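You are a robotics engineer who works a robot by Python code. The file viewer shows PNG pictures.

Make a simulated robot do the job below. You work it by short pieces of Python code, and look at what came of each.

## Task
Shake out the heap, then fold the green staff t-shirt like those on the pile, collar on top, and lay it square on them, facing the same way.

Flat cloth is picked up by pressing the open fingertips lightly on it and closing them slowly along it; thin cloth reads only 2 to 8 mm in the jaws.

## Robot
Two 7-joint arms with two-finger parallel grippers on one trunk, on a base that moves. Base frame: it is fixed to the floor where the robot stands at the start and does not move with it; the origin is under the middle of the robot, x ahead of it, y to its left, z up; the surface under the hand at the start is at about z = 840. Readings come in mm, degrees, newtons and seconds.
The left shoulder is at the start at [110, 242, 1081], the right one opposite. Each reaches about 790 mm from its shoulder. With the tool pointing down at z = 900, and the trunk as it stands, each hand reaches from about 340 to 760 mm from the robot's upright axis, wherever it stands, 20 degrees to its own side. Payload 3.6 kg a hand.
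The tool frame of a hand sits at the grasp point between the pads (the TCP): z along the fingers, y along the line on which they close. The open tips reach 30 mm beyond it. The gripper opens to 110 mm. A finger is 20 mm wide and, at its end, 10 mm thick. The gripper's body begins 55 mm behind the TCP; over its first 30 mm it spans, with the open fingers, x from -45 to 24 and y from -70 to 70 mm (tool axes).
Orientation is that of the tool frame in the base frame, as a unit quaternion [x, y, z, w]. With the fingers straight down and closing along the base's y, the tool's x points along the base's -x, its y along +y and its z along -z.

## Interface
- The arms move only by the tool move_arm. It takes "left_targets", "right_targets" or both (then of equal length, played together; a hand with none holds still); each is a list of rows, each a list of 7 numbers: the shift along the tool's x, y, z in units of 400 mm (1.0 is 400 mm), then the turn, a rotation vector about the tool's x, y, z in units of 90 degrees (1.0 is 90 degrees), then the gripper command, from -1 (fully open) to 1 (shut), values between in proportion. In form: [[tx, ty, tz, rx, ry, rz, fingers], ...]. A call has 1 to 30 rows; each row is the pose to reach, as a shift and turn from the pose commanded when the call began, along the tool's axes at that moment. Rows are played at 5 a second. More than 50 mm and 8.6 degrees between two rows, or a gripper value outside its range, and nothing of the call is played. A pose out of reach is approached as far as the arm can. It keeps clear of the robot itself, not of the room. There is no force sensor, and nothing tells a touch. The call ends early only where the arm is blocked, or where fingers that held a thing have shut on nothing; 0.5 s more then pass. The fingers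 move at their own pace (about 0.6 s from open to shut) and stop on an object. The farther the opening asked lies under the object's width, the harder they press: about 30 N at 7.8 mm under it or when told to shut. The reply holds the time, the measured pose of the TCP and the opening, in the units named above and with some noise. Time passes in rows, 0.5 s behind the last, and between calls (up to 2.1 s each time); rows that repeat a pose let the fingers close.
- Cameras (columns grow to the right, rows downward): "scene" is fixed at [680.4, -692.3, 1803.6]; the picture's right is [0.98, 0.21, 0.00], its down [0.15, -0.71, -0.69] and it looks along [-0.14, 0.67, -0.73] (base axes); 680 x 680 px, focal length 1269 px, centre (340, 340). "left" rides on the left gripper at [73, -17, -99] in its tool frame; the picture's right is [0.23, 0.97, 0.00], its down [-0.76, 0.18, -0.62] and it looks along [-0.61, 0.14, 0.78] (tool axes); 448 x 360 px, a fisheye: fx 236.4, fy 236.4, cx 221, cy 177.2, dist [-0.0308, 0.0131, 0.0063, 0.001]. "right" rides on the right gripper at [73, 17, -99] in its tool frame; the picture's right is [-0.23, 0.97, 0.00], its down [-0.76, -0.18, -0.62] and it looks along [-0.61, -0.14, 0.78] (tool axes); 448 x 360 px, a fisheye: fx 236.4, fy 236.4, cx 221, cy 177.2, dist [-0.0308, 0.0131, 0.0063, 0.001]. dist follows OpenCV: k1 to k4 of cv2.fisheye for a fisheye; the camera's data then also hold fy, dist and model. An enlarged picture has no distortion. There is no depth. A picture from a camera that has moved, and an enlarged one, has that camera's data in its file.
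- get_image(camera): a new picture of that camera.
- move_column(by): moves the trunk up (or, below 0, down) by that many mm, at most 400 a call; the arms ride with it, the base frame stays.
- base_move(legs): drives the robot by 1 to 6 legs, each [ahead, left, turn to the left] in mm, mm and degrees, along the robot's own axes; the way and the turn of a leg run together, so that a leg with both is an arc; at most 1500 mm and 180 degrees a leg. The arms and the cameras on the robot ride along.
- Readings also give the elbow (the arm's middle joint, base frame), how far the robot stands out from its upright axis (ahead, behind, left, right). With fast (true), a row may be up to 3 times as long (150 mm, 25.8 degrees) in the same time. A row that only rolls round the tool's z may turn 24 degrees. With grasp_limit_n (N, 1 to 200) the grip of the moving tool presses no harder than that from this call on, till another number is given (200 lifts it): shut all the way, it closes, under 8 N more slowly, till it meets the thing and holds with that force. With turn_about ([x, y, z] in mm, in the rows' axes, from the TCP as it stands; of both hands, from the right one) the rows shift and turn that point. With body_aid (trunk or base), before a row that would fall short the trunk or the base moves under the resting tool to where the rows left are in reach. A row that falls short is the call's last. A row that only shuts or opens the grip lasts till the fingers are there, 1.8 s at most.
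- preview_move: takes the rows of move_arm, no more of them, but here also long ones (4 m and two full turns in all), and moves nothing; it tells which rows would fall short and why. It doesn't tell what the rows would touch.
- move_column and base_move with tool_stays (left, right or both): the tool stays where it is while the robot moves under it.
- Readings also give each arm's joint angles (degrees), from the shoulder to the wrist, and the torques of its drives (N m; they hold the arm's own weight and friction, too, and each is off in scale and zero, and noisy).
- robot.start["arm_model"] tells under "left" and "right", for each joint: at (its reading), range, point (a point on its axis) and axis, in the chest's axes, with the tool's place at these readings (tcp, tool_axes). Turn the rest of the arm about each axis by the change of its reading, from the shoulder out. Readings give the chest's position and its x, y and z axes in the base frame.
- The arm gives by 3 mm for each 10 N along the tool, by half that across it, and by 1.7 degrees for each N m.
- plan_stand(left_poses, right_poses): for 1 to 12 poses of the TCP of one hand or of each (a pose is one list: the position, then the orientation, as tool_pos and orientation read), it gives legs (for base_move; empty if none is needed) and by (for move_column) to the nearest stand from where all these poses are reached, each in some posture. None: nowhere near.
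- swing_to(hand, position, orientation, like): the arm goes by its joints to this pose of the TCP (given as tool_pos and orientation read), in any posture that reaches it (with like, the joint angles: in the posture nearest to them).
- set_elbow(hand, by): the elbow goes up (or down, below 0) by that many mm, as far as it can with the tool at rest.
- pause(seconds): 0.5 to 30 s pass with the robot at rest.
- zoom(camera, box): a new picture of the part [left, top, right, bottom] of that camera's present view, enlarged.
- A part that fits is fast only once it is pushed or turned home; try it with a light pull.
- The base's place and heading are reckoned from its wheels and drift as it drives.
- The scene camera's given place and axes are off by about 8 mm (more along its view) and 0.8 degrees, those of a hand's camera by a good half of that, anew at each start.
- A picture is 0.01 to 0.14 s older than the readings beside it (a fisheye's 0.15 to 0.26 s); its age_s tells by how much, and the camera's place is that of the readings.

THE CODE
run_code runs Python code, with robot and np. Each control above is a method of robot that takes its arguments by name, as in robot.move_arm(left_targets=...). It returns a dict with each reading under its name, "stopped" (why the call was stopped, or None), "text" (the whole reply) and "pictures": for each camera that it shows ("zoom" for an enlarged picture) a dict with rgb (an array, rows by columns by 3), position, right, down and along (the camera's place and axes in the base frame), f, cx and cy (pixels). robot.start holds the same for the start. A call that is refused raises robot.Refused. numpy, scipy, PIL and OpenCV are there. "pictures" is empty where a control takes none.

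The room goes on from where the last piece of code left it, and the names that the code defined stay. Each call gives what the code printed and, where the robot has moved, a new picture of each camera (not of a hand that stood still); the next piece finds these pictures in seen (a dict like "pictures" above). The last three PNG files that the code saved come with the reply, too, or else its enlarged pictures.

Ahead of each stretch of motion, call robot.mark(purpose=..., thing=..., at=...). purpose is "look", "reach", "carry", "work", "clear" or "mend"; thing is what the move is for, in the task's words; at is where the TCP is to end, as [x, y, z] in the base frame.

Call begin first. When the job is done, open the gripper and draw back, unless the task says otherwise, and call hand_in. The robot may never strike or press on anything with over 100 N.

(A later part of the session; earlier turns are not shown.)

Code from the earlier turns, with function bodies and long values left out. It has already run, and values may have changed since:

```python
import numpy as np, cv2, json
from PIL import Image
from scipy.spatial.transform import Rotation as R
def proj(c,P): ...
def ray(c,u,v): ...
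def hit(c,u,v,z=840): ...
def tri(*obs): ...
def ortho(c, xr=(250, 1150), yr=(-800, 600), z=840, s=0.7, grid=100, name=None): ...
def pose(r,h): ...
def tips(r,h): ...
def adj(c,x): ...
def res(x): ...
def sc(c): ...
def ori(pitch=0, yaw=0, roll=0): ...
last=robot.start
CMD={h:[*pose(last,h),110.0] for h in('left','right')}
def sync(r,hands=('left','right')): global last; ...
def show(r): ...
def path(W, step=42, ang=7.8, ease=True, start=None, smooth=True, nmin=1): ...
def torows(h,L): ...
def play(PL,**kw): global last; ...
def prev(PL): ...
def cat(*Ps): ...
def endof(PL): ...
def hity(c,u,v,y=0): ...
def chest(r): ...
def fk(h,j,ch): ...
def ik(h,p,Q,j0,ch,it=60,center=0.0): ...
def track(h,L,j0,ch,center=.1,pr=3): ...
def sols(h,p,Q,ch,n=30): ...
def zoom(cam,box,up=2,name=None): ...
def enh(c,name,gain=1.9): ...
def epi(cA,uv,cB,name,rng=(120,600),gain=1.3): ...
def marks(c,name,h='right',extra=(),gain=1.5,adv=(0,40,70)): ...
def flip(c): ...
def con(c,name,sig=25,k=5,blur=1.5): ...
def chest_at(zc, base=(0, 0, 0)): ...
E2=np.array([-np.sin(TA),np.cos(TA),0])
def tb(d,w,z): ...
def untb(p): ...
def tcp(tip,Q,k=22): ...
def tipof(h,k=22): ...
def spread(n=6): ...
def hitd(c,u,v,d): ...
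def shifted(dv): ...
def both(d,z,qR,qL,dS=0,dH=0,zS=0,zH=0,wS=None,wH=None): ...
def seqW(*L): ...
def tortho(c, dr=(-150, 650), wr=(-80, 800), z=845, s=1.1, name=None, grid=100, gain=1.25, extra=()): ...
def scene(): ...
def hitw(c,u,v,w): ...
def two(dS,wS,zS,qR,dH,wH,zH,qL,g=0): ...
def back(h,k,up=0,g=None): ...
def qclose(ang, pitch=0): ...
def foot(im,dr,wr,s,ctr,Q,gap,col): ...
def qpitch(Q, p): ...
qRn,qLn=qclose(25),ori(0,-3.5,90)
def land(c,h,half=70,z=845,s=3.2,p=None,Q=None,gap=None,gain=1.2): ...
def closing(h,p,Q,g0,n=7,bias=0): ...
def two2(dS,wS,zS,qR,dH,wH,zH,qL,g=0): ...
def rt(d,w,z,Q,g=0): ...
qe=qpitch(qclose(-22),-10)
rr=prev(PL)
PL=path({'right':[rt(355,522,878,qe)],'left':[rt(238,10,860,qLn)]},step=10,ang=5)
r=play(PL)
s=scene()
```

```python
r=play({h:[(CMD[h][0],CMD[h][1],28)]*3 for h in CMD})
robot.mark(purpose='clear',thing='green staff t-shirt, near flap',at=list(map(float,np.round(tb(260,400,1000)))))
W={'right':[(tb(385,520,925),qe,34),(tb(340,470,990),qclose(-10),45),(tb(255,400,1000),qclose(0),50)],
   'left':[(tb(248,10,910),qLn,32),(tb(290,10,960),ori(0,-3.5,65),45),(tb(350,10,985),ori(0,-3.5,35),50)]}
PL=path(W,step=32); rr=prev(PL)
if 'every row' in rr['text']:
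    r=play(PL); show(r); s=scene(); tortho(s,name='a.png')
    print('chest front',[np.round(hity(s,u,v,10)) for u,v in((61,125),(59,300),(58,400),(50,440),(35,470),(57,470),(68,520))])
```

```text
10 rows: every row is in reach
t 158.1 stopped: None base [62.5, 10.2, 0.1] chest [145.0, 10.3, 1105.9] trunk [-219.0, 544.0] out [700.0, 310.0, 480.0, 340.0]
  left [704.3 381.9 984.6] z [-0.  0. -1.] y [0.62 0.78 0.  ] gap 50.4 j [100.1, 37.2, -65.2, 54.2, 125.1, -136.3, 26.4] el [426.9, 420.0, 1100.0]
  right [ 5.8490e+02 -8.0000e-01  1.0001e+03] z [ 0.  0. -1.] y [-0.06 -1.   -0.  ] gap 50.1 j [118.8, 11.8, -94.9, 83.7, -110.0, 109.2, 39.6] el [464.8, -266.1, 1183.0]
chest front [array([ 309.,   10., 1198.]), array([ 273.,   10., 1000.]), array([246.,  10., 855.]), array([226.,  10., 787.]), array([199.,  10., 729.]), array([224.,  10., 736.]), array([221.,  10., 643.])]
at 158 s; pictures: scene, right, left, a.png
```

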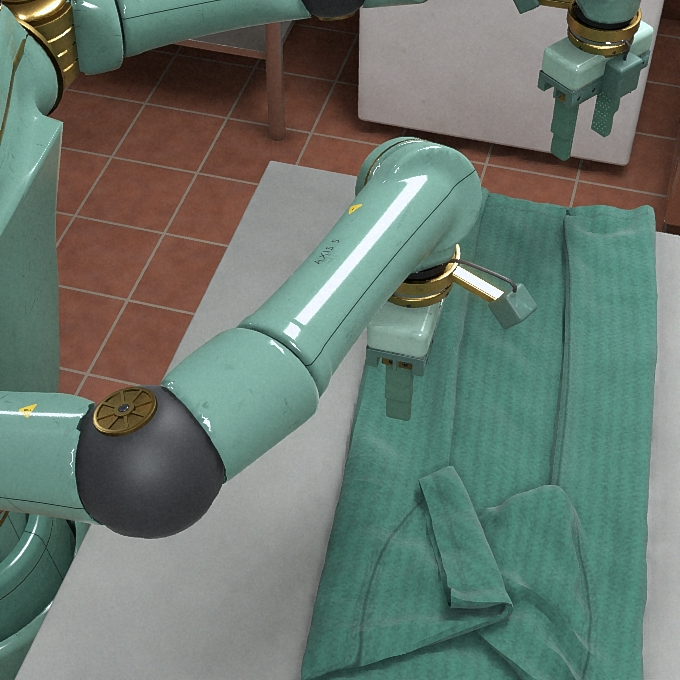

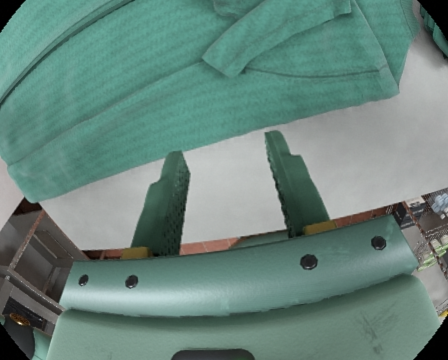

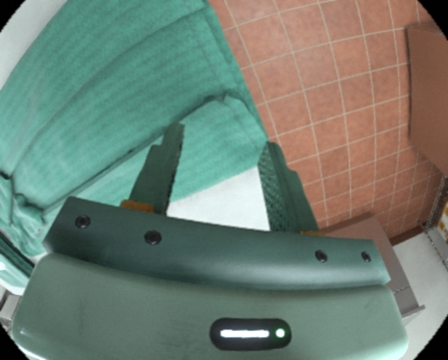

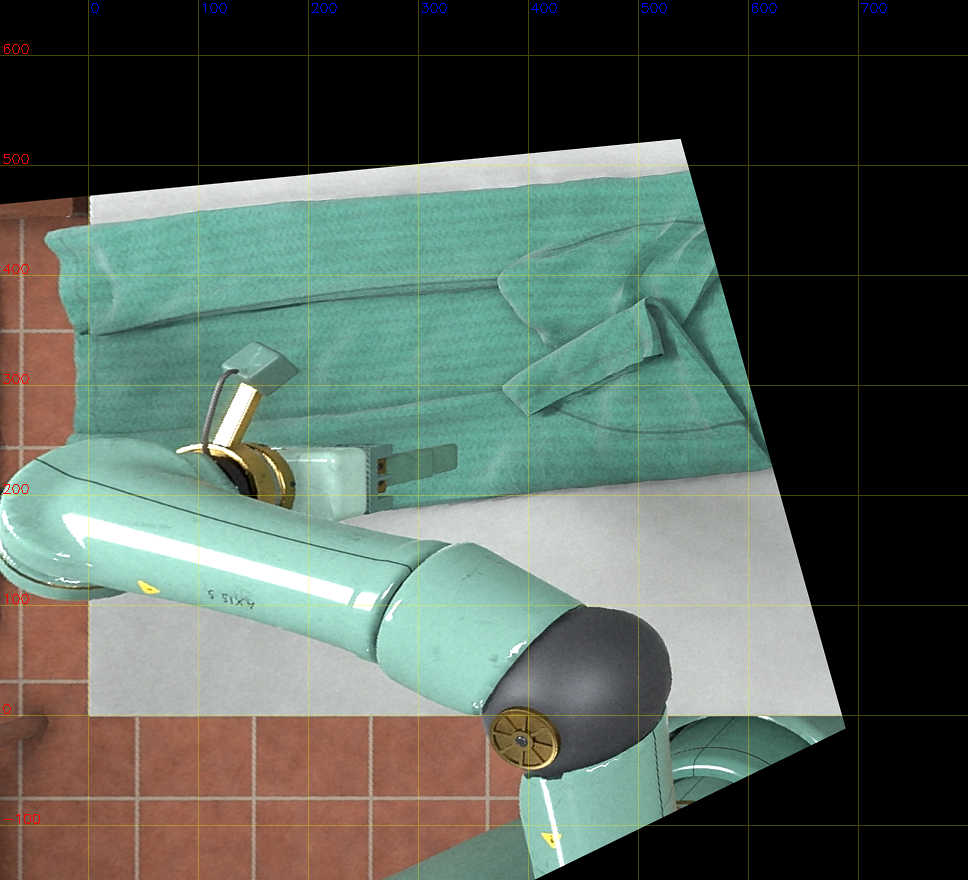

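```python
qLh,qRh=ori(0,-8,180),qclose(4.5)
print(qLh.apply([1,0,0]),qRh.apply([1,0,0]))
def q4(Q): return list(map(float,Q.as_quat()))
def test(base,items,zc=1106,pr=True):
    ch=chest_at(zc,base); ch=(ch[0]+R.from_euler('z',base[2],degrees=True).apply([-4,0,0]),ch[1]); out=[]
    for h,p,Q,j0 in items:
        j,ep,ea,pts=ik(h,p,Q,j0,ch,it=70,center=.1); out.append(f"{h[0]} {np.round(j).astype(int).tolist()} e{ep:.0f}/{ea:.0f} el{np.round(pts[3]).astype(int).tolist()}")
    if pr: print(base,zc,' | '.join(out))
JL=[95,25,-75,45,120,-115,-110]; JR=[110,5,-100,75,-110,100,60]
hem=[('left',tb(424,2,874),qLh,JL),('right',tb(187,8,874),qRh,JR)]
for b in((100,200,0),(100,250,0),(100,290,0),(115,250,0),(100,230,8),(100,290,-8)): test(b,hem)
print(robot.plan_stand(left_poses=[list(map(float,hem[0][1]))+q4(qLh)],right_poses=[list(map(float,hem[1][1]))+q4(qRh)])['text'])
sh=[('left',tb(474,620,874),qLh,JL),('right',tb(243,620,874),qRh,JR)]
for b in((85,-300,0),(85,-350,0),(85,-300,-9),(85,-250,-9),(85,-350,-9),(85,-250,-20),(70,-300,-20)): test(b,sh)
```

```text
[ 0.99026807 -0.1391731   0.        ] [ 0.99026807 -0.1391731   0.        ]
(100, 200, 0) 1106 l [95, 14, -74, 42, 111, -113, -124] e0/0 el[508, 491, 1060] | r [98, -23, -90, 60, -130, 107, 57] e3/1 el[476, 107, 1071]
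(100, 250, 0) 1106 l [95, 7, -75, 37, 110, -112, -123] e0/0 el[512, 501, 1063] | r [107, -14, -101, 74, -113, 96, 66] e0/0 el[497, 112, 1111]
(100, 290, 0) 1106 l [96, -1, -75, 29, 109, -110, -124] e0/0 el[511, 498, 1069] | r [108, -6, -101, 84, -113, 95, 69] e0/0 el[508, 112, 1116]
(115, 250, 0) 1106 l [95, 12, -76, 48, 112, -113, -116] e0/0 el[525, 526, 1058] | r [107, -14, -100, 77, -113, 96, 69] e0/0 el[512, 111, 1112]
(100, 230, 8) 1106 l [92, -8, -49, 25, 83, -115, -132] e17/3 el[476, 463, 1058] | r [107, -6, -101, 80, -113, 95, 73] e0/0 el[529, 110, 1114]
(100, 290, -8) 1106 l [94, 20, -77, 54, 114, -113, -110] e0/0 el[542, 553, 1057] | r [107, -18, -100, 72, -113, 96, 60] e0/0 el[469, 118, 1110]
legs: [[525.0, 600.0, 0.0], [0.0, 0.0, -30.0]]
by: 200.0
(85, -300, 0) 1106 l [94, -8, -51, 21, 82, -112, -127] e25/4 el[491, -125, 1068] | r [108, -3, -102, 81, -113, 95, 63] e0/0 el[496, -497, 1116]
(85, -350, 0) 1106 l [94, -5, -48, 19, 81, -113, -132] e15/2 el[495, -155, 1069] | r [107, -13, -101, 69, -112, 96, 60] e0/0 el[485, -495, 1110]
(85, -300, -9) 1106 l [96, 10, -75, 35, 110, -111, -119] e0/0 el[533, -100, 1065] | r [106, -17, -101, 67, -112, 96, 53] e0/0 el[453, -485, 1109]
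(85, -250, -9) 1106 l [99, -7, -67, 9, 100, -107, -130] e1/0 el[515, -139, 1084] | r [108, -7, -102, 78, -112, 95, 55] e0/0 el[460, -486, 1116]
(85, -350, -9) 1106 l [95, 19, -74, 44, 112, -113, -118] e0/0 el[533, -102, 1060] | r [96, -23, -88, 57, -133, 108, 47] e13/3 el[441, -500, 1064]
(85, -250, -20) 1106 l [94, 28, -77, 56, 115, -113, -104] e0/0 el[573, -42, 1059] | r [98, -23, -90, 61, -131, 108, 37] e0/0 el[406, -466, 1071]
(70, -300, -20) 1106 l [93, 33, -75, 56, 115, -113, -110] e0/0 el[555, -65, 1058] | r [93, -23, -84, 57, -137, 106, 44] e45/12 el[389, -515, 1053]
at 158 s; pictures: scene
```

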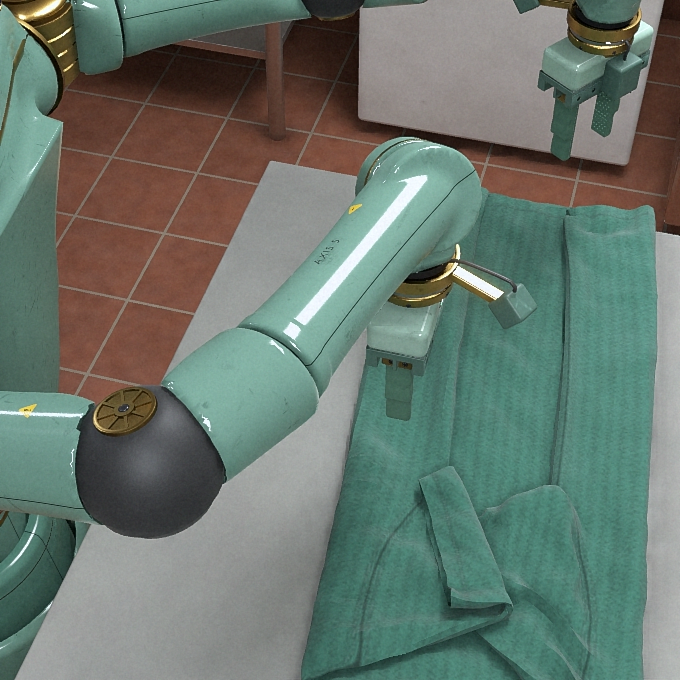

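```python
def basepose(): x,y,a=last['robot x, y, heading']; return np.array([x,y,0.]),R.from_euler('z',a,degrees=True)
def asif(base,p,Q):
    b0,R0=basepose(); R1=R.from_euler('z',base[2],degrees=True); b1=np.array([base[0],base[1],0.])
    return R0.apply(R1.inv().apply(np.array(p)-b1))+b0,R0*R1.inv()*Q
def legs_to(x,y,a):
    b0,R0=basepose(); da=np.radians(a-last['robot x, y, heading'][2]); d=R0.inv().apply(np.array([x,y,0.])-b0)[:2]
    if abs(da)>1e-4:
        M=np.array([[np.sin(da),-(1-np.cos(da))],[1-np.cos(da),np.sin(da)]])/da; d=np.linalg.solve(M,d)
    return [[float(d[0]),float(d[1]),float(np.degrees(da))]]
for b in((100,285,-8),(100,260,-4),(100,300,-6)):
    W={'left':[(*asif(b,tb(400,2,980),ori(0,-8,110)),55),(*asif(b,tb(424,2,930),qLh),55),(*asif(b,tb(424,2,874),qLh),55)],
       'right':[(*asif(b,tb(200,60,980),qRh),55),(*asif(b,tb(187,8,930),qRh),55),(*asif(b,tb(187,8,874),qRh),55)]}
    print(b); prev(path(W))
```

```text
(100, 285, -8)
21 rows: every row is in reach
(100, 260, -4)
21 rows: every row is in reach
(100, 300, -6)
21 rows: every row is in reach
at 158 s; pictures: scene
```

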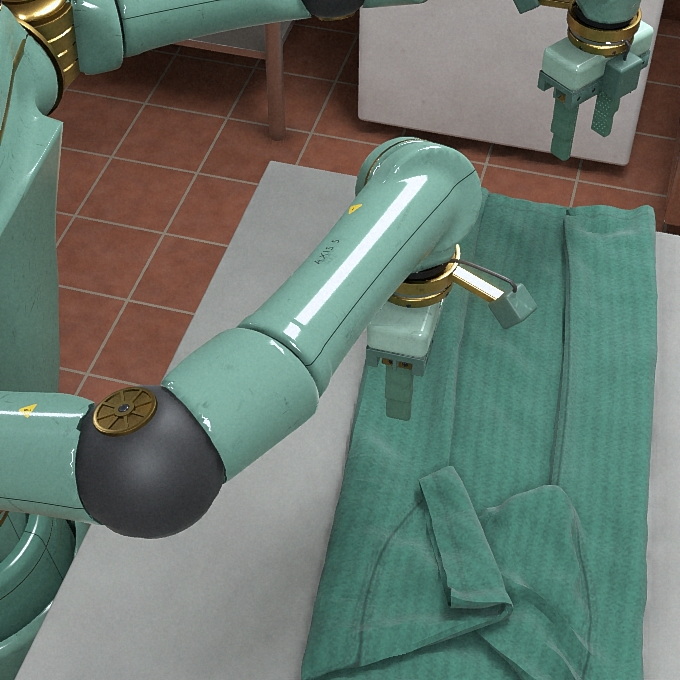

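```python
robot.mark(purpose='reach',thing='green staff t-shirt, hem corners',at=list(map(float,np.round(tb(424,2,874)))))
lg=legs_to(100,285,-8); print(lg)
r=robot.base_move(legs=lg); sync(r); show(r)
if not r['stopped']:
    W={'left':[(tb(420,-40,965),ori(0,-8,130),55),(tb(424,4,905),qLh,55)],'right':[(tb(195,30,970),qRh,55),(tb(188,10,905),qRh,55)]}
    PL=path(W,step=35); rr=prev(PL)
    if 'every row' in rr['text']:
        r=play(PL); show(r); zr=zoom('right',[110,20,340,250],name='a.png'); zl=zoom('left',[110,20,340,250],name='b.png')
        Image.fromarray(np.hstack([land(zr,'right'),land(zl,'left')])).save('c.png')
```

```text
[[18.496471827742347, 276.96102746527737, -8.1]]
t 160.5 stopped: None base [96.1, 285.2, -7.7] chest [181.1, 270.9, 1106.0] trunk [-219.0, 544.0] out [700.0, 310.0, 480.0, 340.0]
  left [787.7 558.7 984.4] z [-0.  0. -1.] y [0.73 0.68 0.  ] gap 50.4 j [100.1, 37.4, -65.2, 54.4, 125.1, -136.3, 26.4] el [518.9, 636.1, 1098.9]
  right [ 615.1  196.5 1000. ] z [ 0.  0. -1.] y [-0.2  -0.98 -0.  ] gap 50.1 j [118.8, 11.8, -94.9, 83.6, -110.0, 109.2, 39.5] el [457.9, -48.8, 1183.0]
20 rows: every row is in reach
t 165.0 stopped: None base [96.1, 285.3, -7.7] chest [181.0, 270.5, 1106.0] trunk [-219.0, 544.0] out [760.0, 310.0, 380.0, 310.0]
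  left [777.7 383.7 904.5] z [-0.  0. -1.] y [-0.14 -0.99 -0.  ] gap 53.2 j [84.7, 15.3, -47.1, 55.7, 105.2, -138.7, -99.6] el [535.8, 526.0, 1022.8]
  right [541.6 391.9 905. ] z [-0. -0. -1.] y [-0.14 -0.99  0.  ] gap 52.9 j [108.4, -18.6, -96.8, 70.8, -113.7, 100.9, 57.3] el [466.1, 114.0, 1124.0]
at 165 s; pictures: scene, right, left, a.png, b.png, c.png
```

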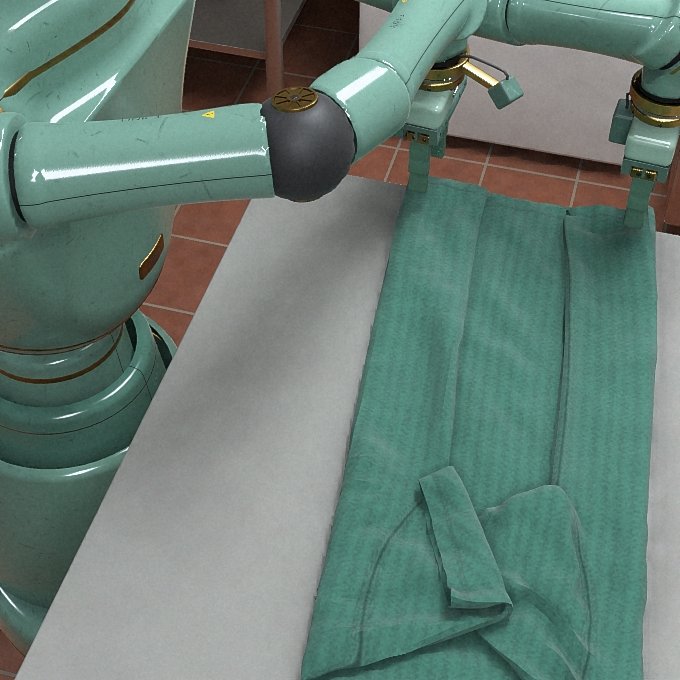

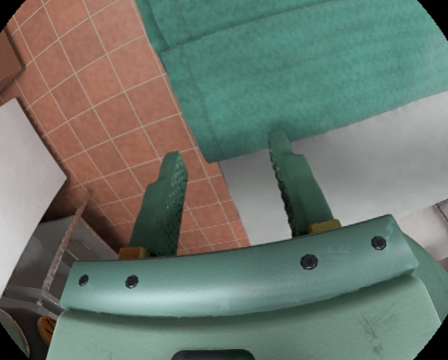

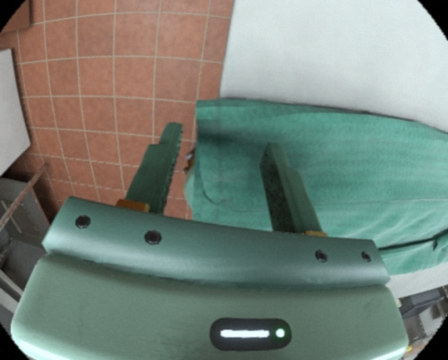

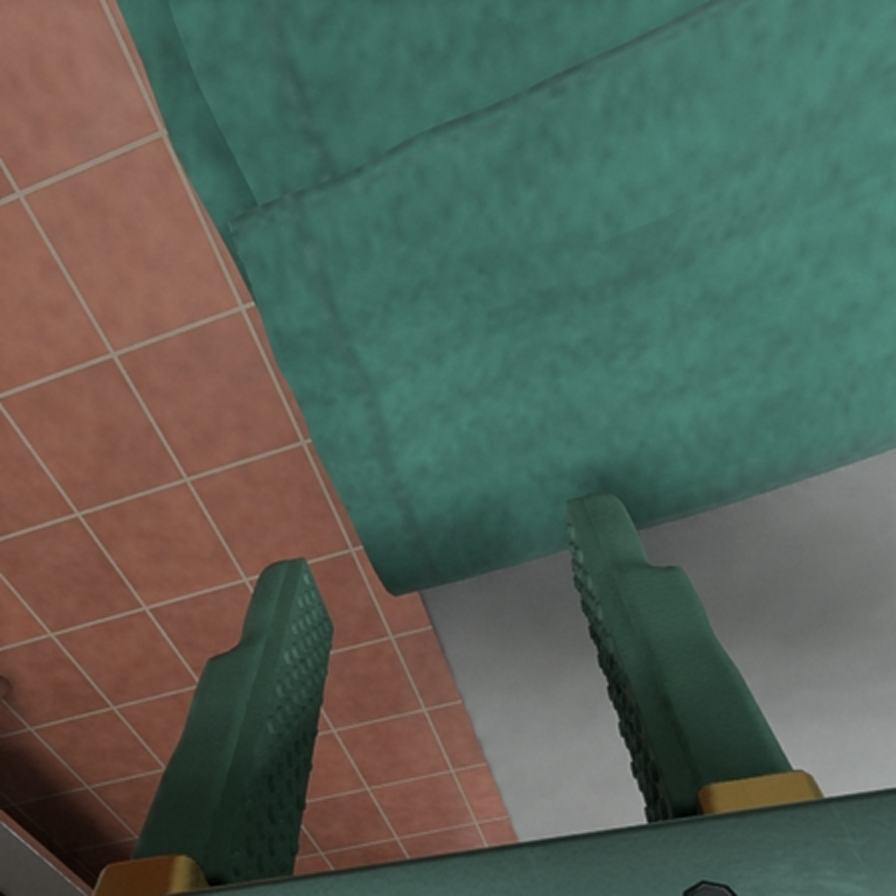

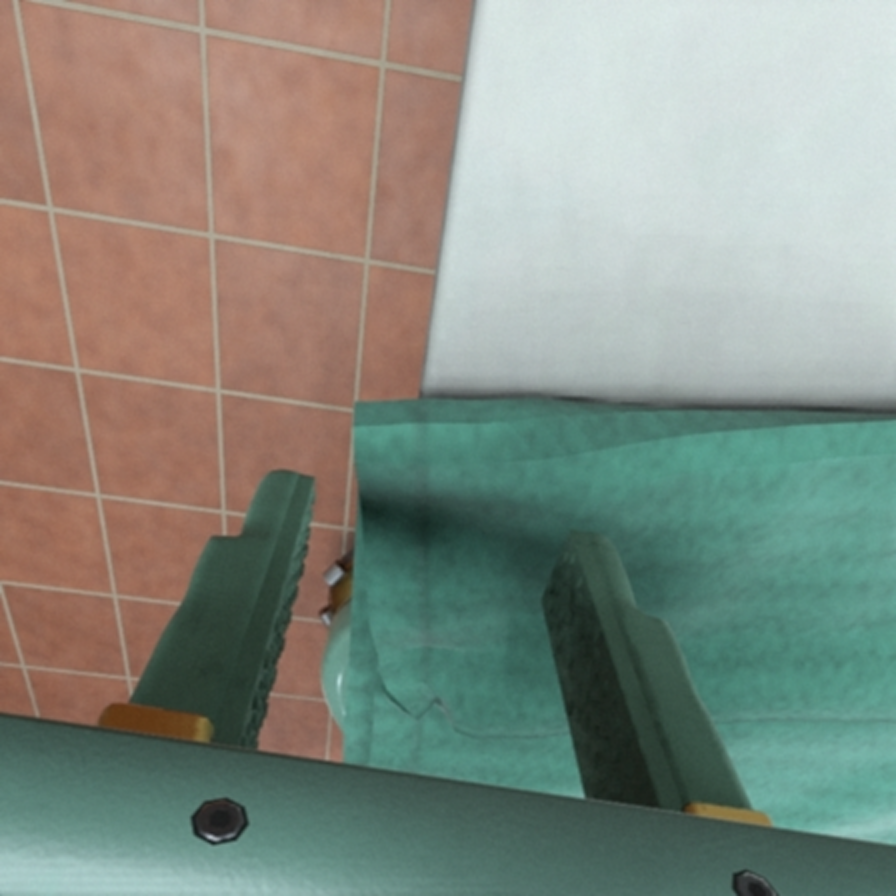

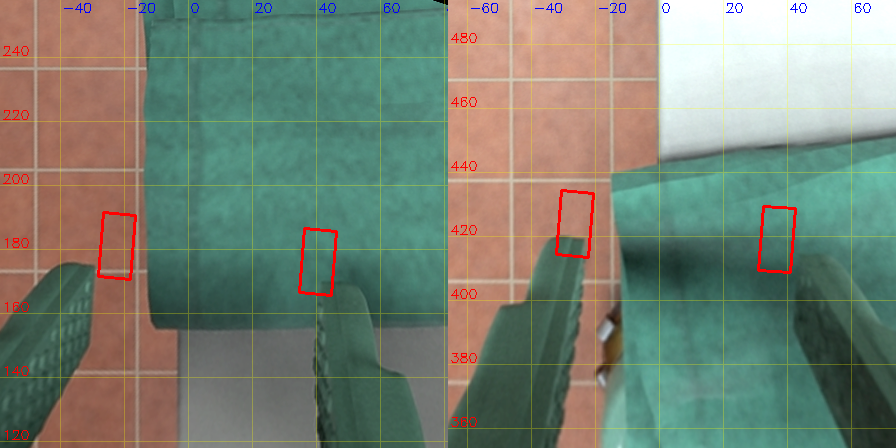

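```python
pR,pL=tb(187,9,873.5),tb(425,4,873.5)
PL=path({'right':[(pR,qRh,60)],'left':[(pL,qLh,60)]},step=11)
r=play(PL); print('lag',pose(r,'right')[0]-pR,pose(r,'left')[0]-pL)
r=play({'right':closing('right',pR,qRh,60,n=9,bias=3),'left':closing('left',pL,qLh,60,n=9,bias=4)}); show(r)
zr=zoom('right',[140,50,320,230],name='a.png'); zl=zoom('left',[140,50,320,230],name='b.png')
```

```text
lag [-0.60177045 -0.90070992  0.5       ] [-0.26309517 -0.4618315   2.        ]
t 175.1 stopped: None base [96.1, 285.3, -7.7] chest [180.6, 270.4, 1106.0] trunk [-219.0, 544.0] out [760.0, 310.0, 380.0, 310.0]
  left [778.  380.1 874.7] z [ 0.01  0.   -1.  ] y [-0.14 -0.99 -0.  ] gap 3.1 j [81.5, 14.7, -46.6, 55.4, 98.8, -132.9, -104.2] el [532.1, 524.1, 1006.9]
  right [540.3 389.7 874.3] z [-0. -0. -1.] y [-0.14 -0.99  0.  ] gap 3.1 j [104.9, -18.6, -99.2, 70.9, -115.1, 98.0, 58.9] el [466.9, 114.0, 1105.1]
at 176 s; pictures: scene, right, left, a.png, b.png
```

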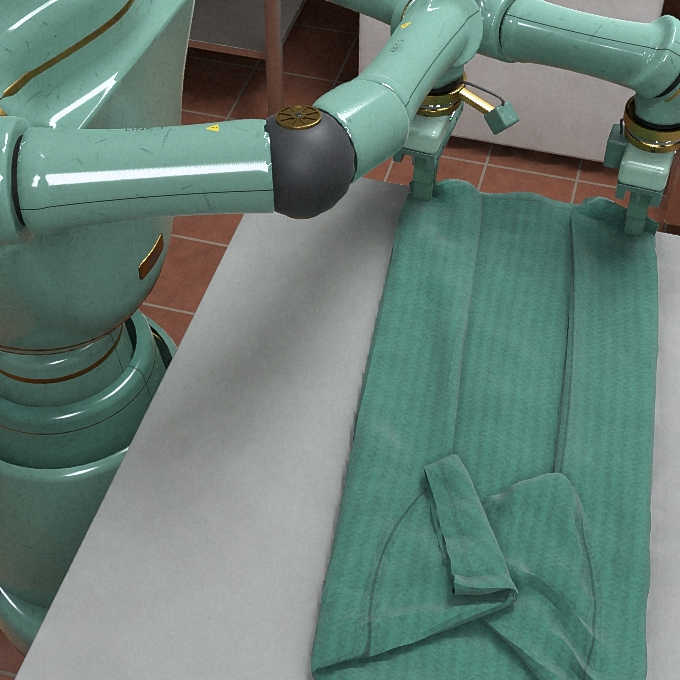

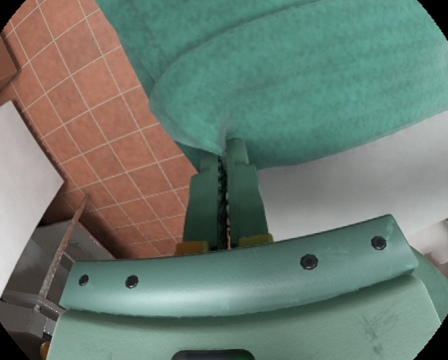

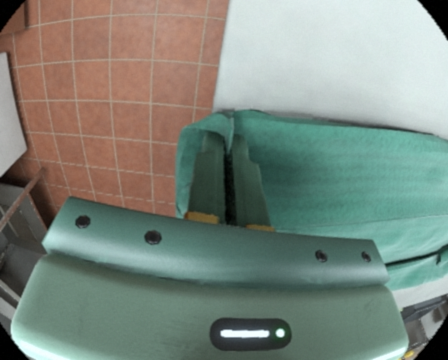

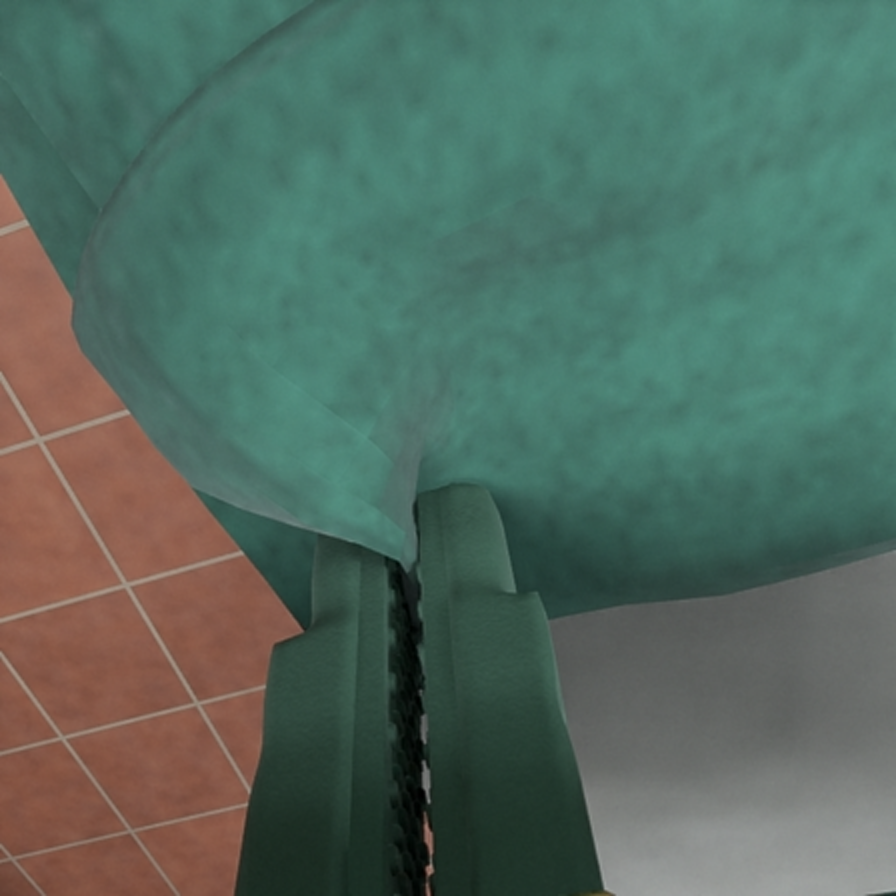

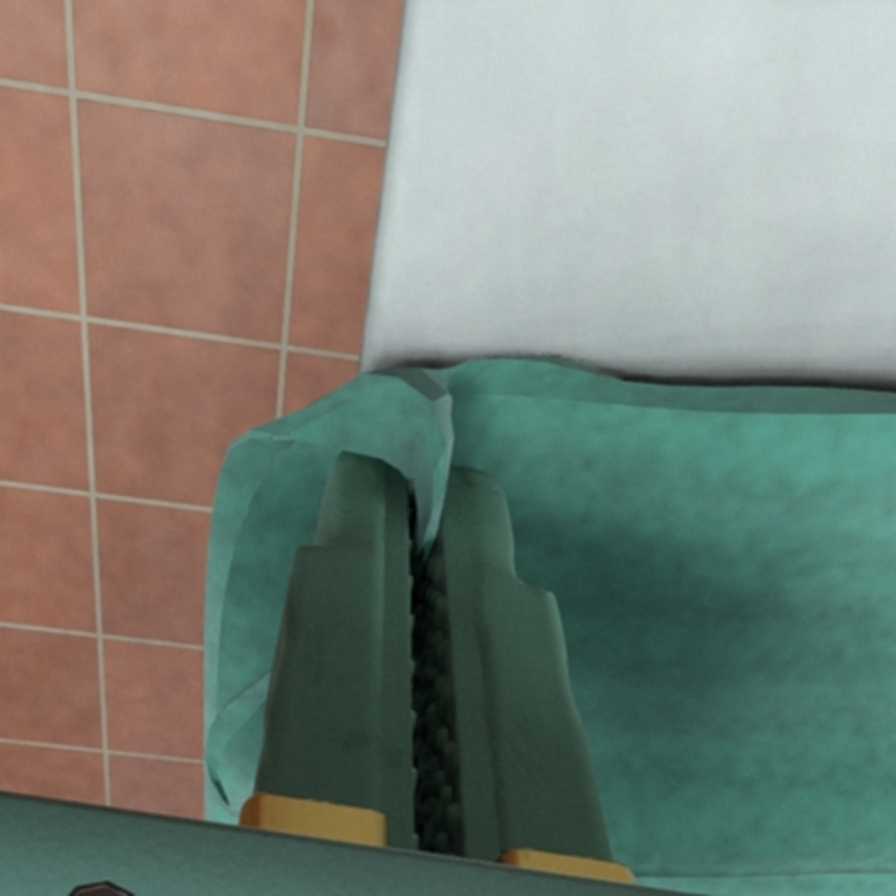

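```python
def tiltw(Q,a):   # a>0: tips lean towards +w (the collar end)
    ax=np.cross([0,0,-1.],Q.apply([0,1,0])*np.sign(-Q.apply([0,1,0])@E2)); return R.from_rotvec(ax/np.linalg.norm(ax)*np.radians(a))*Q
qRt,qLt=tiltw(qRh,20),tiltw(qLh,20); print(qRt.apply([0,0,1]),qRt.apply([0,1,0]))
for b in((96,285,-7.7),(100,335,-7.7),(100,350,-7.7)):
    test(b,[('left',tcp(tb(425,-8,836),qLt,30),qLt,last['left_joint angles']),('right',tcp(tb(187,-8,836),qRt,30),qRt,last['right_joint angles'])])
robot.mark(purpose='mend',thing='green staff t-shirt, regrip the hem with all layers',at=list(map(float,np.round(tb(425,-18,865)))))
PL={h:[(CMD[h][0]+[0,0,2],CMD[h][1],22),(CMD[h][0]+[0,0,5],CMD[h][1],34),(CMD[h][0]+[0,0,22],CMD[h][1],50),(CMD[h][0]+[0,0,38],CMD[h][1],66)] for h in CMD}
r=play(PL); show(r)
zr=zoom('right',[110,20,340,250],name='a.png'); zl=zoom('left',[110,20,340,250],name='b.png')
Image.fromarray(np.hstack([land(zr,'right'),land(zl,'left')])).save('c.png')
```

```text
[-0.0476     -0.33869163 -0.93969262] [-0.13077994 -0.9305476   0.34202014]
(96, 285, -7.7) 1106 l [79, 20, -38, 52, 105, -121, -120] e0/0 el[519, 560, 995] | r [99, -23, -96, 60, -129, 118, 54] e43/13 el[456, 142, 1076]
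(100, 335, -7.7) 1106 l [79, 14, -39, 51, 102, -119, -117] e0/0 el[527, 581, 995] | r [92, -23, -87, 61, -158, 139, 33] e10/4 el[455, 193, 1044]
(100, 350, -7.7) 1106 l [80, 12, -40, 49, 101, -118, -117] e0/0 el[528, 585, 997] | r [94, -23, -90, 61, -155, 139, 31] e2/1 el[457, 208, 1053]
t 176.9 stopped: None base [96.1, 285.3, -7.7] chest [181.0, 270.4, 1105.9] trunk [-219.0, 544.0] out [760.0, 310.0, 380.0, 310.0]
  left [778.1 379.8 911.4] z [-0. -0. -1.] y [-0.14 -0.99  0.  ] gap 66.1 j [85.5, 14.8, -47.1, 55.4, 106.0, -139.3, -98.9] el [538.0, 522.9, 1026.9]
  right [540.2 389.6 911.5] z [-0. -0. -1.] y [-0.14 -0.99  0.  ] gap 66.1 j [109.5, -18.2, -96.7, 71.7, -113.0, 101.2, 57.6] el [466.0, 112.0, 1129.0]
at 177 s; pictures: scene, right, left, a.png, b.png, c.png
```

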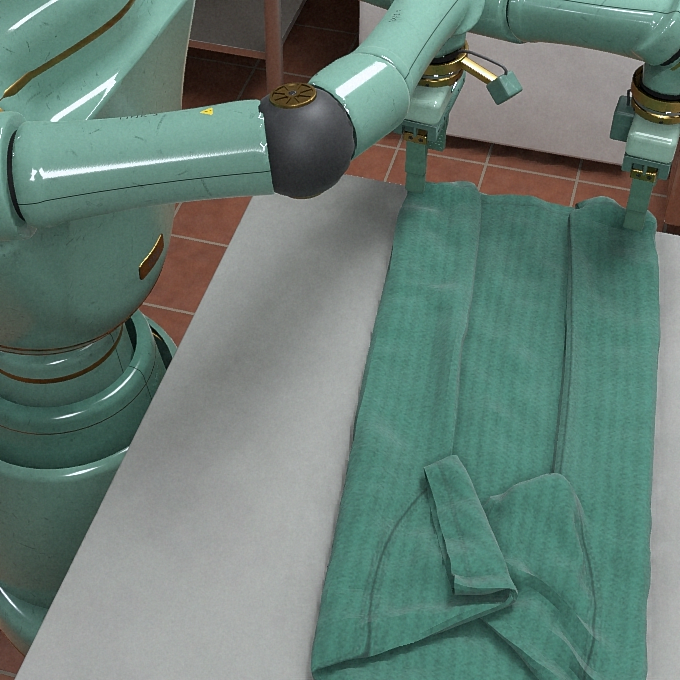

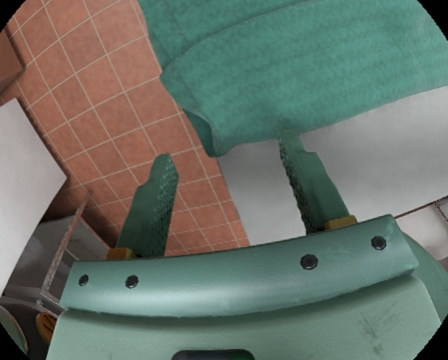

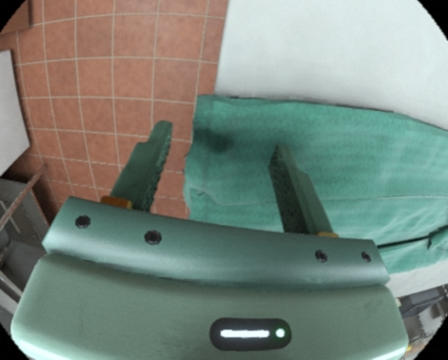

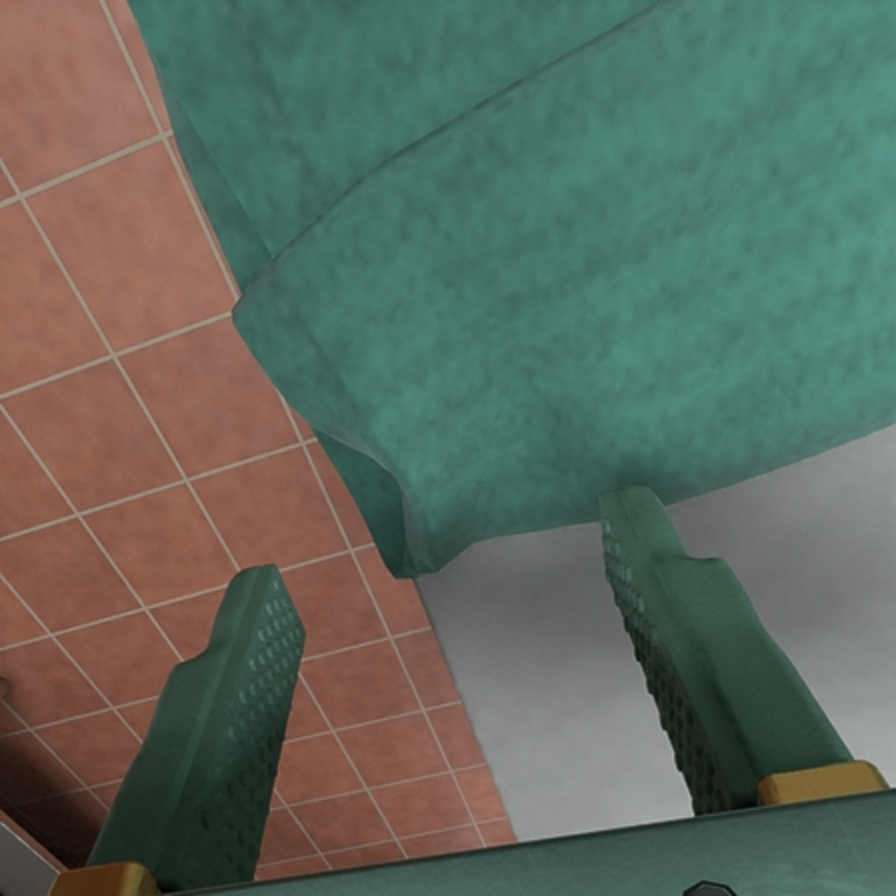

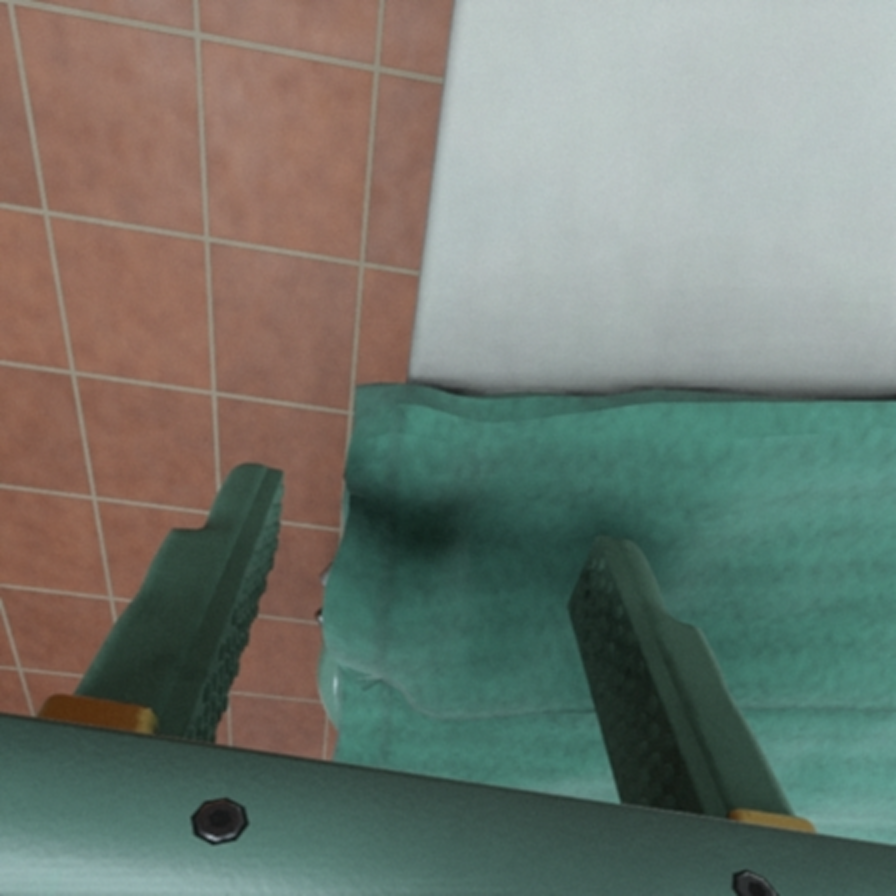

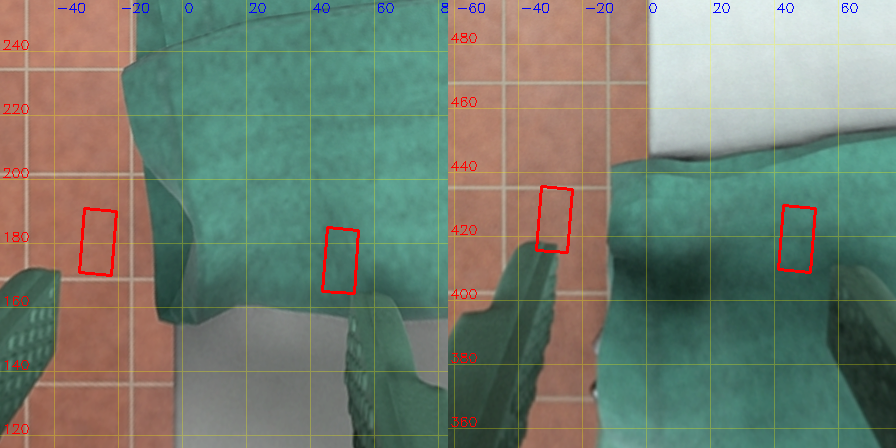

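```python
PH=42
qRt,qLt=tiltw(qRh,PH),tiltw(qLh,PH)
def clamp(d,wu,zu,Q,g):
    # pose from the inner tip edge of the upper finger
    y=Q.apply([0,1,0]); y=y if y[2]>0 else -y
    return (tb(d,wu,zu)-y*g/2-Q.apply([0,0,30]),Q,g)
for b in((100,430,-7.7),(100,470,-7.7),(100,440,-3),(110,420,0),(100,500,-10)):
    test(b,[('left',clamp(425,3,844,qLt,70)[0],qLt,last['left_joint angles']),('right',clamp(185,3,844,qRt,70)[0],qRt,last['right_joint angles'])])
```

```text
(100, 430, -7.7) 1106 l [78, 5, -26, 34, 100, -105, -137] e0/0 el[524, 633, 987] | r [96, -23, -103, 59, -164, 156, 15] e12/3 el[458, 287, 1055]
(100, 470, -7.7) 1106 l [82, 0, -28, 25, 97, -99, -141] e0/0 el[527, 640, 1009] | r [106, -23, -118, 62, -132, 137, 31] e0/0 el[463, 324, 1096]
(100, 440, -3) 1106 l [92, -8, -9, 2, 78, -95, -155] e10/1 el[518, 612, 1065] | r [107, -23, -121, 62, -124, 134, 35] e0/0 el[474, 323, 1103]
(110, 420, 0) 1106 l [92, -10, -10, 2, 78, -96, -156] e9/1 el[517, 605, 1065] | r [108, -22, -122, 64, -120, 132, 40] e0/0 el[491, 320, 1108]
(100, 500, -10) 1106 l [81, 0, -28, 28, 96, -98, -138] e0/0 el[532, 656, 1002] | r [109, -22, -122, 66, -123, 129, 35] e0/0 el[458, 334, 1113]
at 177 s; pictures: none, as the robot has not moved
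```

```python
def chest_at(zc,base=(0,0,0)):
    tilt=np.interp(zc,[986,1086,1106,1486],[21,14.6,13.4,0.4]); x=np.interp(zc,[986,1086,1106,1486],[136,95,86.5,7])
    Rb=R.from_euler('z',base[2],degrees=True)
    return Rb.apply([x,0,zc])+[base[0],base[1],0],(Rb*R.from_euler('y',tilt,degrees=True)).as_matrix()
print(last['chest axes'])
for PH in(32,38):
  qRt,qLt=tiltw(qRh,PH),tiltw(qLh,PH); print(PH)
  for b,zc in(((105,430,-7.7),1106),((115,450,-7.7),1106),((100,430,-7.7),1050),((105,450,-7.7),1050)):
    test(b,[('left',clamp(425,3,844,qLt,70)[0],qLt,last['left_joint angles']),('right',clamp(185,3,844,qRt,70)[0],qRt,last['right_joint angles'])],zc=zc)
PH=35; qRt,qLt=tiltw(qRh,PH),tiltw(qLh,PH)
for b in((115,450,-7.7),(115,465,-7.7)):
    W={}
    for h,d,Q in(('left',425,qLt),('right',185,qRt)):
        W[h]=[(*asif(b,*clamp(d,wu,zu,Q,g)[:2]),g) for wu,zu,g in((25,890,70),(25,844,70),(5,844,70),(0,845,5))]
    prev(path(W))
```

```text
[[0.9634, -0.1376, -0.2301], [0.1414, 0.99, -0.0001], [0.2278, -0.0324, 0.9732]]
32
(105, 430, -7.7) 1106 l [78, 6, -33, 41, 98, -109, -127] e0/0 el[530, 633, 990] | r [106, -23, -112, 64, -127, 128, 38] e0/0 el[467, 285, 1102]
(115, 450, -7.7) 1106 l [77, 5, -34, 44, 98, -108, -123] e0/0 el[537, 648, 983] | r [110, -20, -116, 72, -117, 121, 46] e0/0 el[482, 289, 1123]
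(100, 430, -7.7) 1050 l [82, 11, -35, 55, 108, -118, -111] e0/0 el[549, 655, 936] | r [121, -23, -112, 70, -114, 127, 42] e0/0 el[480, 281, 1102]
(105, 450, -7.7) 1050 l [82, 9, -36, 55, 106, -116, -110] e0/0 el[554, 664, 936] | r [122, -19, -112, 77, -112, 124, 45] e0/0 el[489, 281, 1110]
38
(105, 430, -7.7) 1106 l [76, 6, -29, 40, 100, -107, -131] e0/0 el[527, 637, 982] | r [95, -23, -101, 60, -164, 156, 16] e4/1 el[462, 287, 1054]
(115, 450, -7.7) 1106 l [75, 5, -31, 44, 99, -106, -128] e0/0 el[533, 652, 974] | r [106, -23, -115, 66, -129, 133, 37] e0/0 el[477, 305, 1100]
(100, 430, -7.7) 1050 l [79, 11, -31, 55, 109, -115, -115] e0/0 el[545, 659, 924] | r [107, -23, -101, 65, -161, 164, 14] e1/0 el[484, 284, 1042]
(105, 450, -7.7) 1050 l [79, 9, -32, 56, 107, -114, -114] e0/0 el[549, 668, 923] | r [121, -23, -115, 72, -117, 132, 39] e0/0 el[485, 302, 1099]
8 rows: every row is in reach
9 rows: every row is in reach
at 177 s; pictures: scene
```

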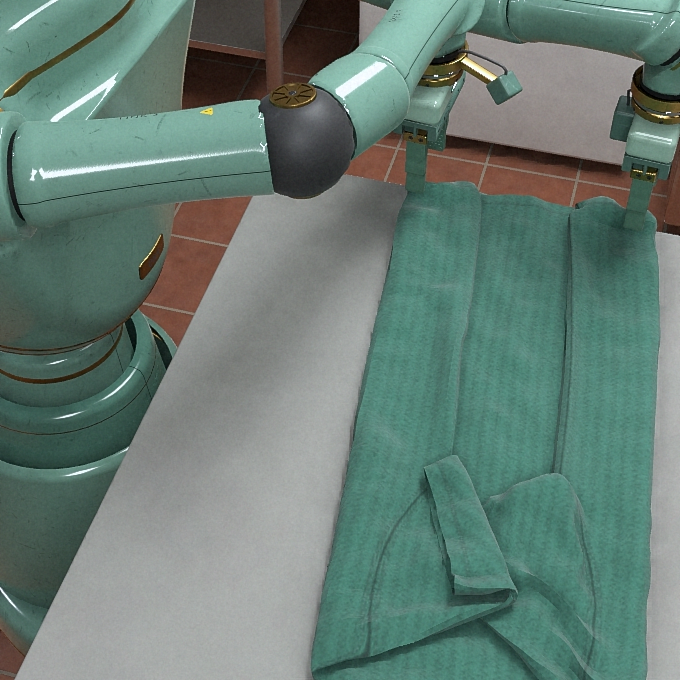

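```python
r=robot.base_move(legs=legs_to(117,460,-7.7)); sync(r); show(r)
if not r['stopped']:
    W={h:[clamp(d,14,905,Q,72),clamp(d,24,868,Q,72)] for h,d,Q in(('left',425,qLt),('right',188,qRt))}
    PL=path(W,step=30); rr=prev(PL)
    if 'every row' in rr['text']:
        r=play(PL); show(r); zr=zoom('right',[110,20,340,250],name='a.png'); zl=zoom('left',[110,20,340,250],name='b.png')
```

```text
t 178.8 stopped: None base [125.6, 464.1, -8.0] chest [204.7, 449.7, 1105.8] trunk [-219.0, 544.0] out [760.0, 310.0, 380.0, 310.0]
  left [802.1 560.6 911.2] z [-0. -0. -1.] y [-0.14 -0.99  0.  ] gap 66.1 j [85.6, 14.7, -47.0, 55.1, 105.8, -139.3, -99.1] el [560.0, 702.9, 1027.0]
  right [563.6 569.9 911.4] z [-0. -0. -1.] y [-0.14 -0.99  0.  ] gap 66.1 j [109.4, -18.1, -96.6, 71.8, -113.1, 101.1, 57.7] el [490.0, 291.0, 1128.9]
8 rows: every row is in reach
t 181.5 stopped: None base [125.6, 464.2, -8.0] chest [204.5, 449.3, 1105.9] trunk [-219.0, 544.0] out [760.0, 310.0, 320.0, 310.0]
  left [783.7 409.6 872.1] z [-0.08 -0.57 -0.82] y [-0.11 -0.81  0.58] gap 72.0 j [76.4, 3.6, -33.5, 48.3, 98.7, -108.0, -119.1] el [543.9, 649.1, 982.1]
  right [548.  425.3 872.7] z [-0.08 -0.57 -0.82] y [-0.11 -0.81  0.58] gap 72.0 j [116.8, -17.4, -118.7, 78.8, -110.6, 119.3, 47.2] el [488.0, 284.2, 1155.9]
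at 182 s; pictures: scene, right, left, a.png, b.png
```

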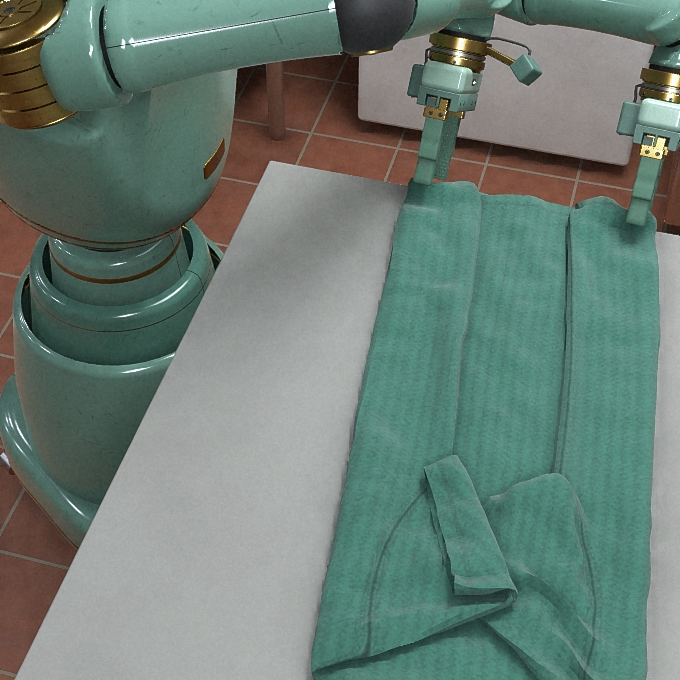

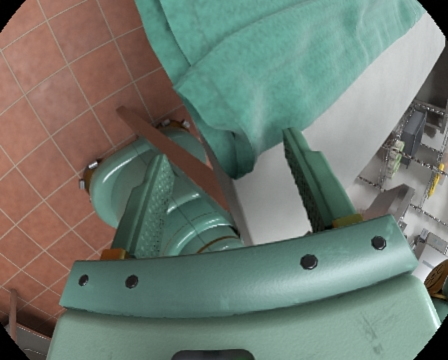

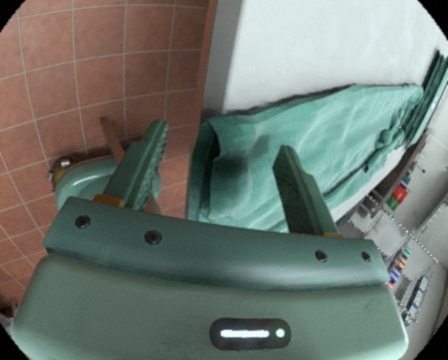

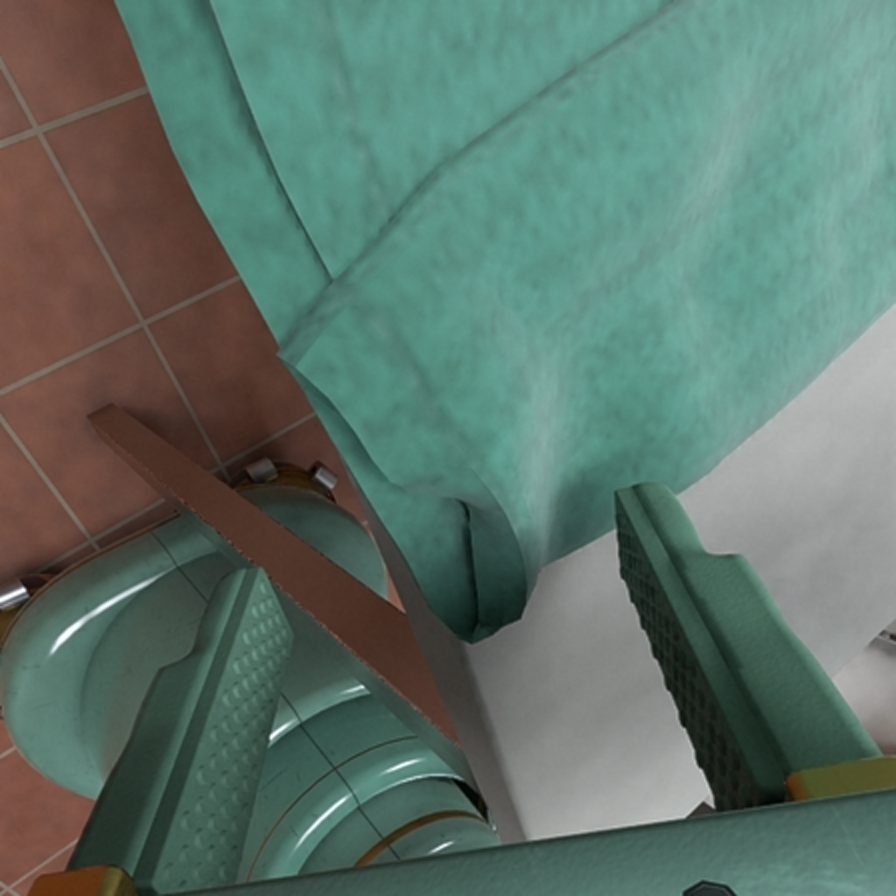

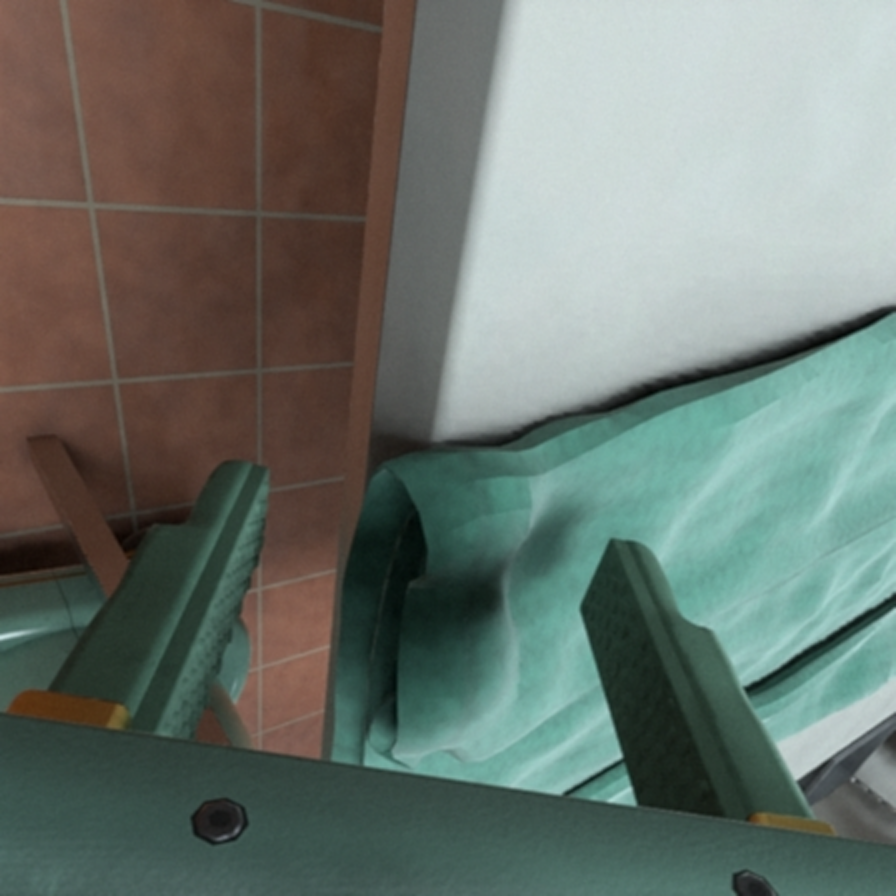

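```python
print('L edge',untb(hit(zl,437,430,840)),untb(hit(zl,503,0,840)),'corner',untb(hit(zl,388,465,848)))
print('R edge',untb(hit(zr,467,650,840)),untb(hit(zr,523,835,840)),'corner',untb(hit(zr,472,642,843)))
for h,c,uv in(('left',zl,(612,540)),('right',zr,(616,492))):
    p,Q=pose(last,h); y=Q.apply([0,1,0]); y=y if y[2]>0 else -y
    P=p+y*36+Q.apply([10,0,30]); t=np.linalg.norm(P-c['position']); print(h,np.round(untb(P),1),np.round(untb(c['position']+t*ray(c,*uv)),1))
W={h:[clamp(d,27,843,Q,72)] for h,d,Q in(('left',425,qLt),('right',187,qRt))}
r=play(path(W,step=9))
for h in CMD: print(h,'lag',np.round(pose(r,h)[0]-CMD[h][0],1))
```

```text
L edge [ 4.47815284e+02 -8.11463164e-01  8.40000000e+02] [512.97356803  -3.00719018 840.        ] corner [446.73167615 -17.59152182 848.        ]
R edge [148.3948092   -3.45515399 840.        ] [ 61.97204109  -7.30472679 840.        ] corner [152.53050595  -2.74604872 843.        ]
left [434.7  25.5 868.3] [433.9  26.7 870.9]
right [198.3  24.3 868.9] [191.5  23.6 873.7]
left lag [-0.4 -0.7  1.8]
right lag [0.2 0.5 0.5]
at 183 s; pictures: scene, right, left
```

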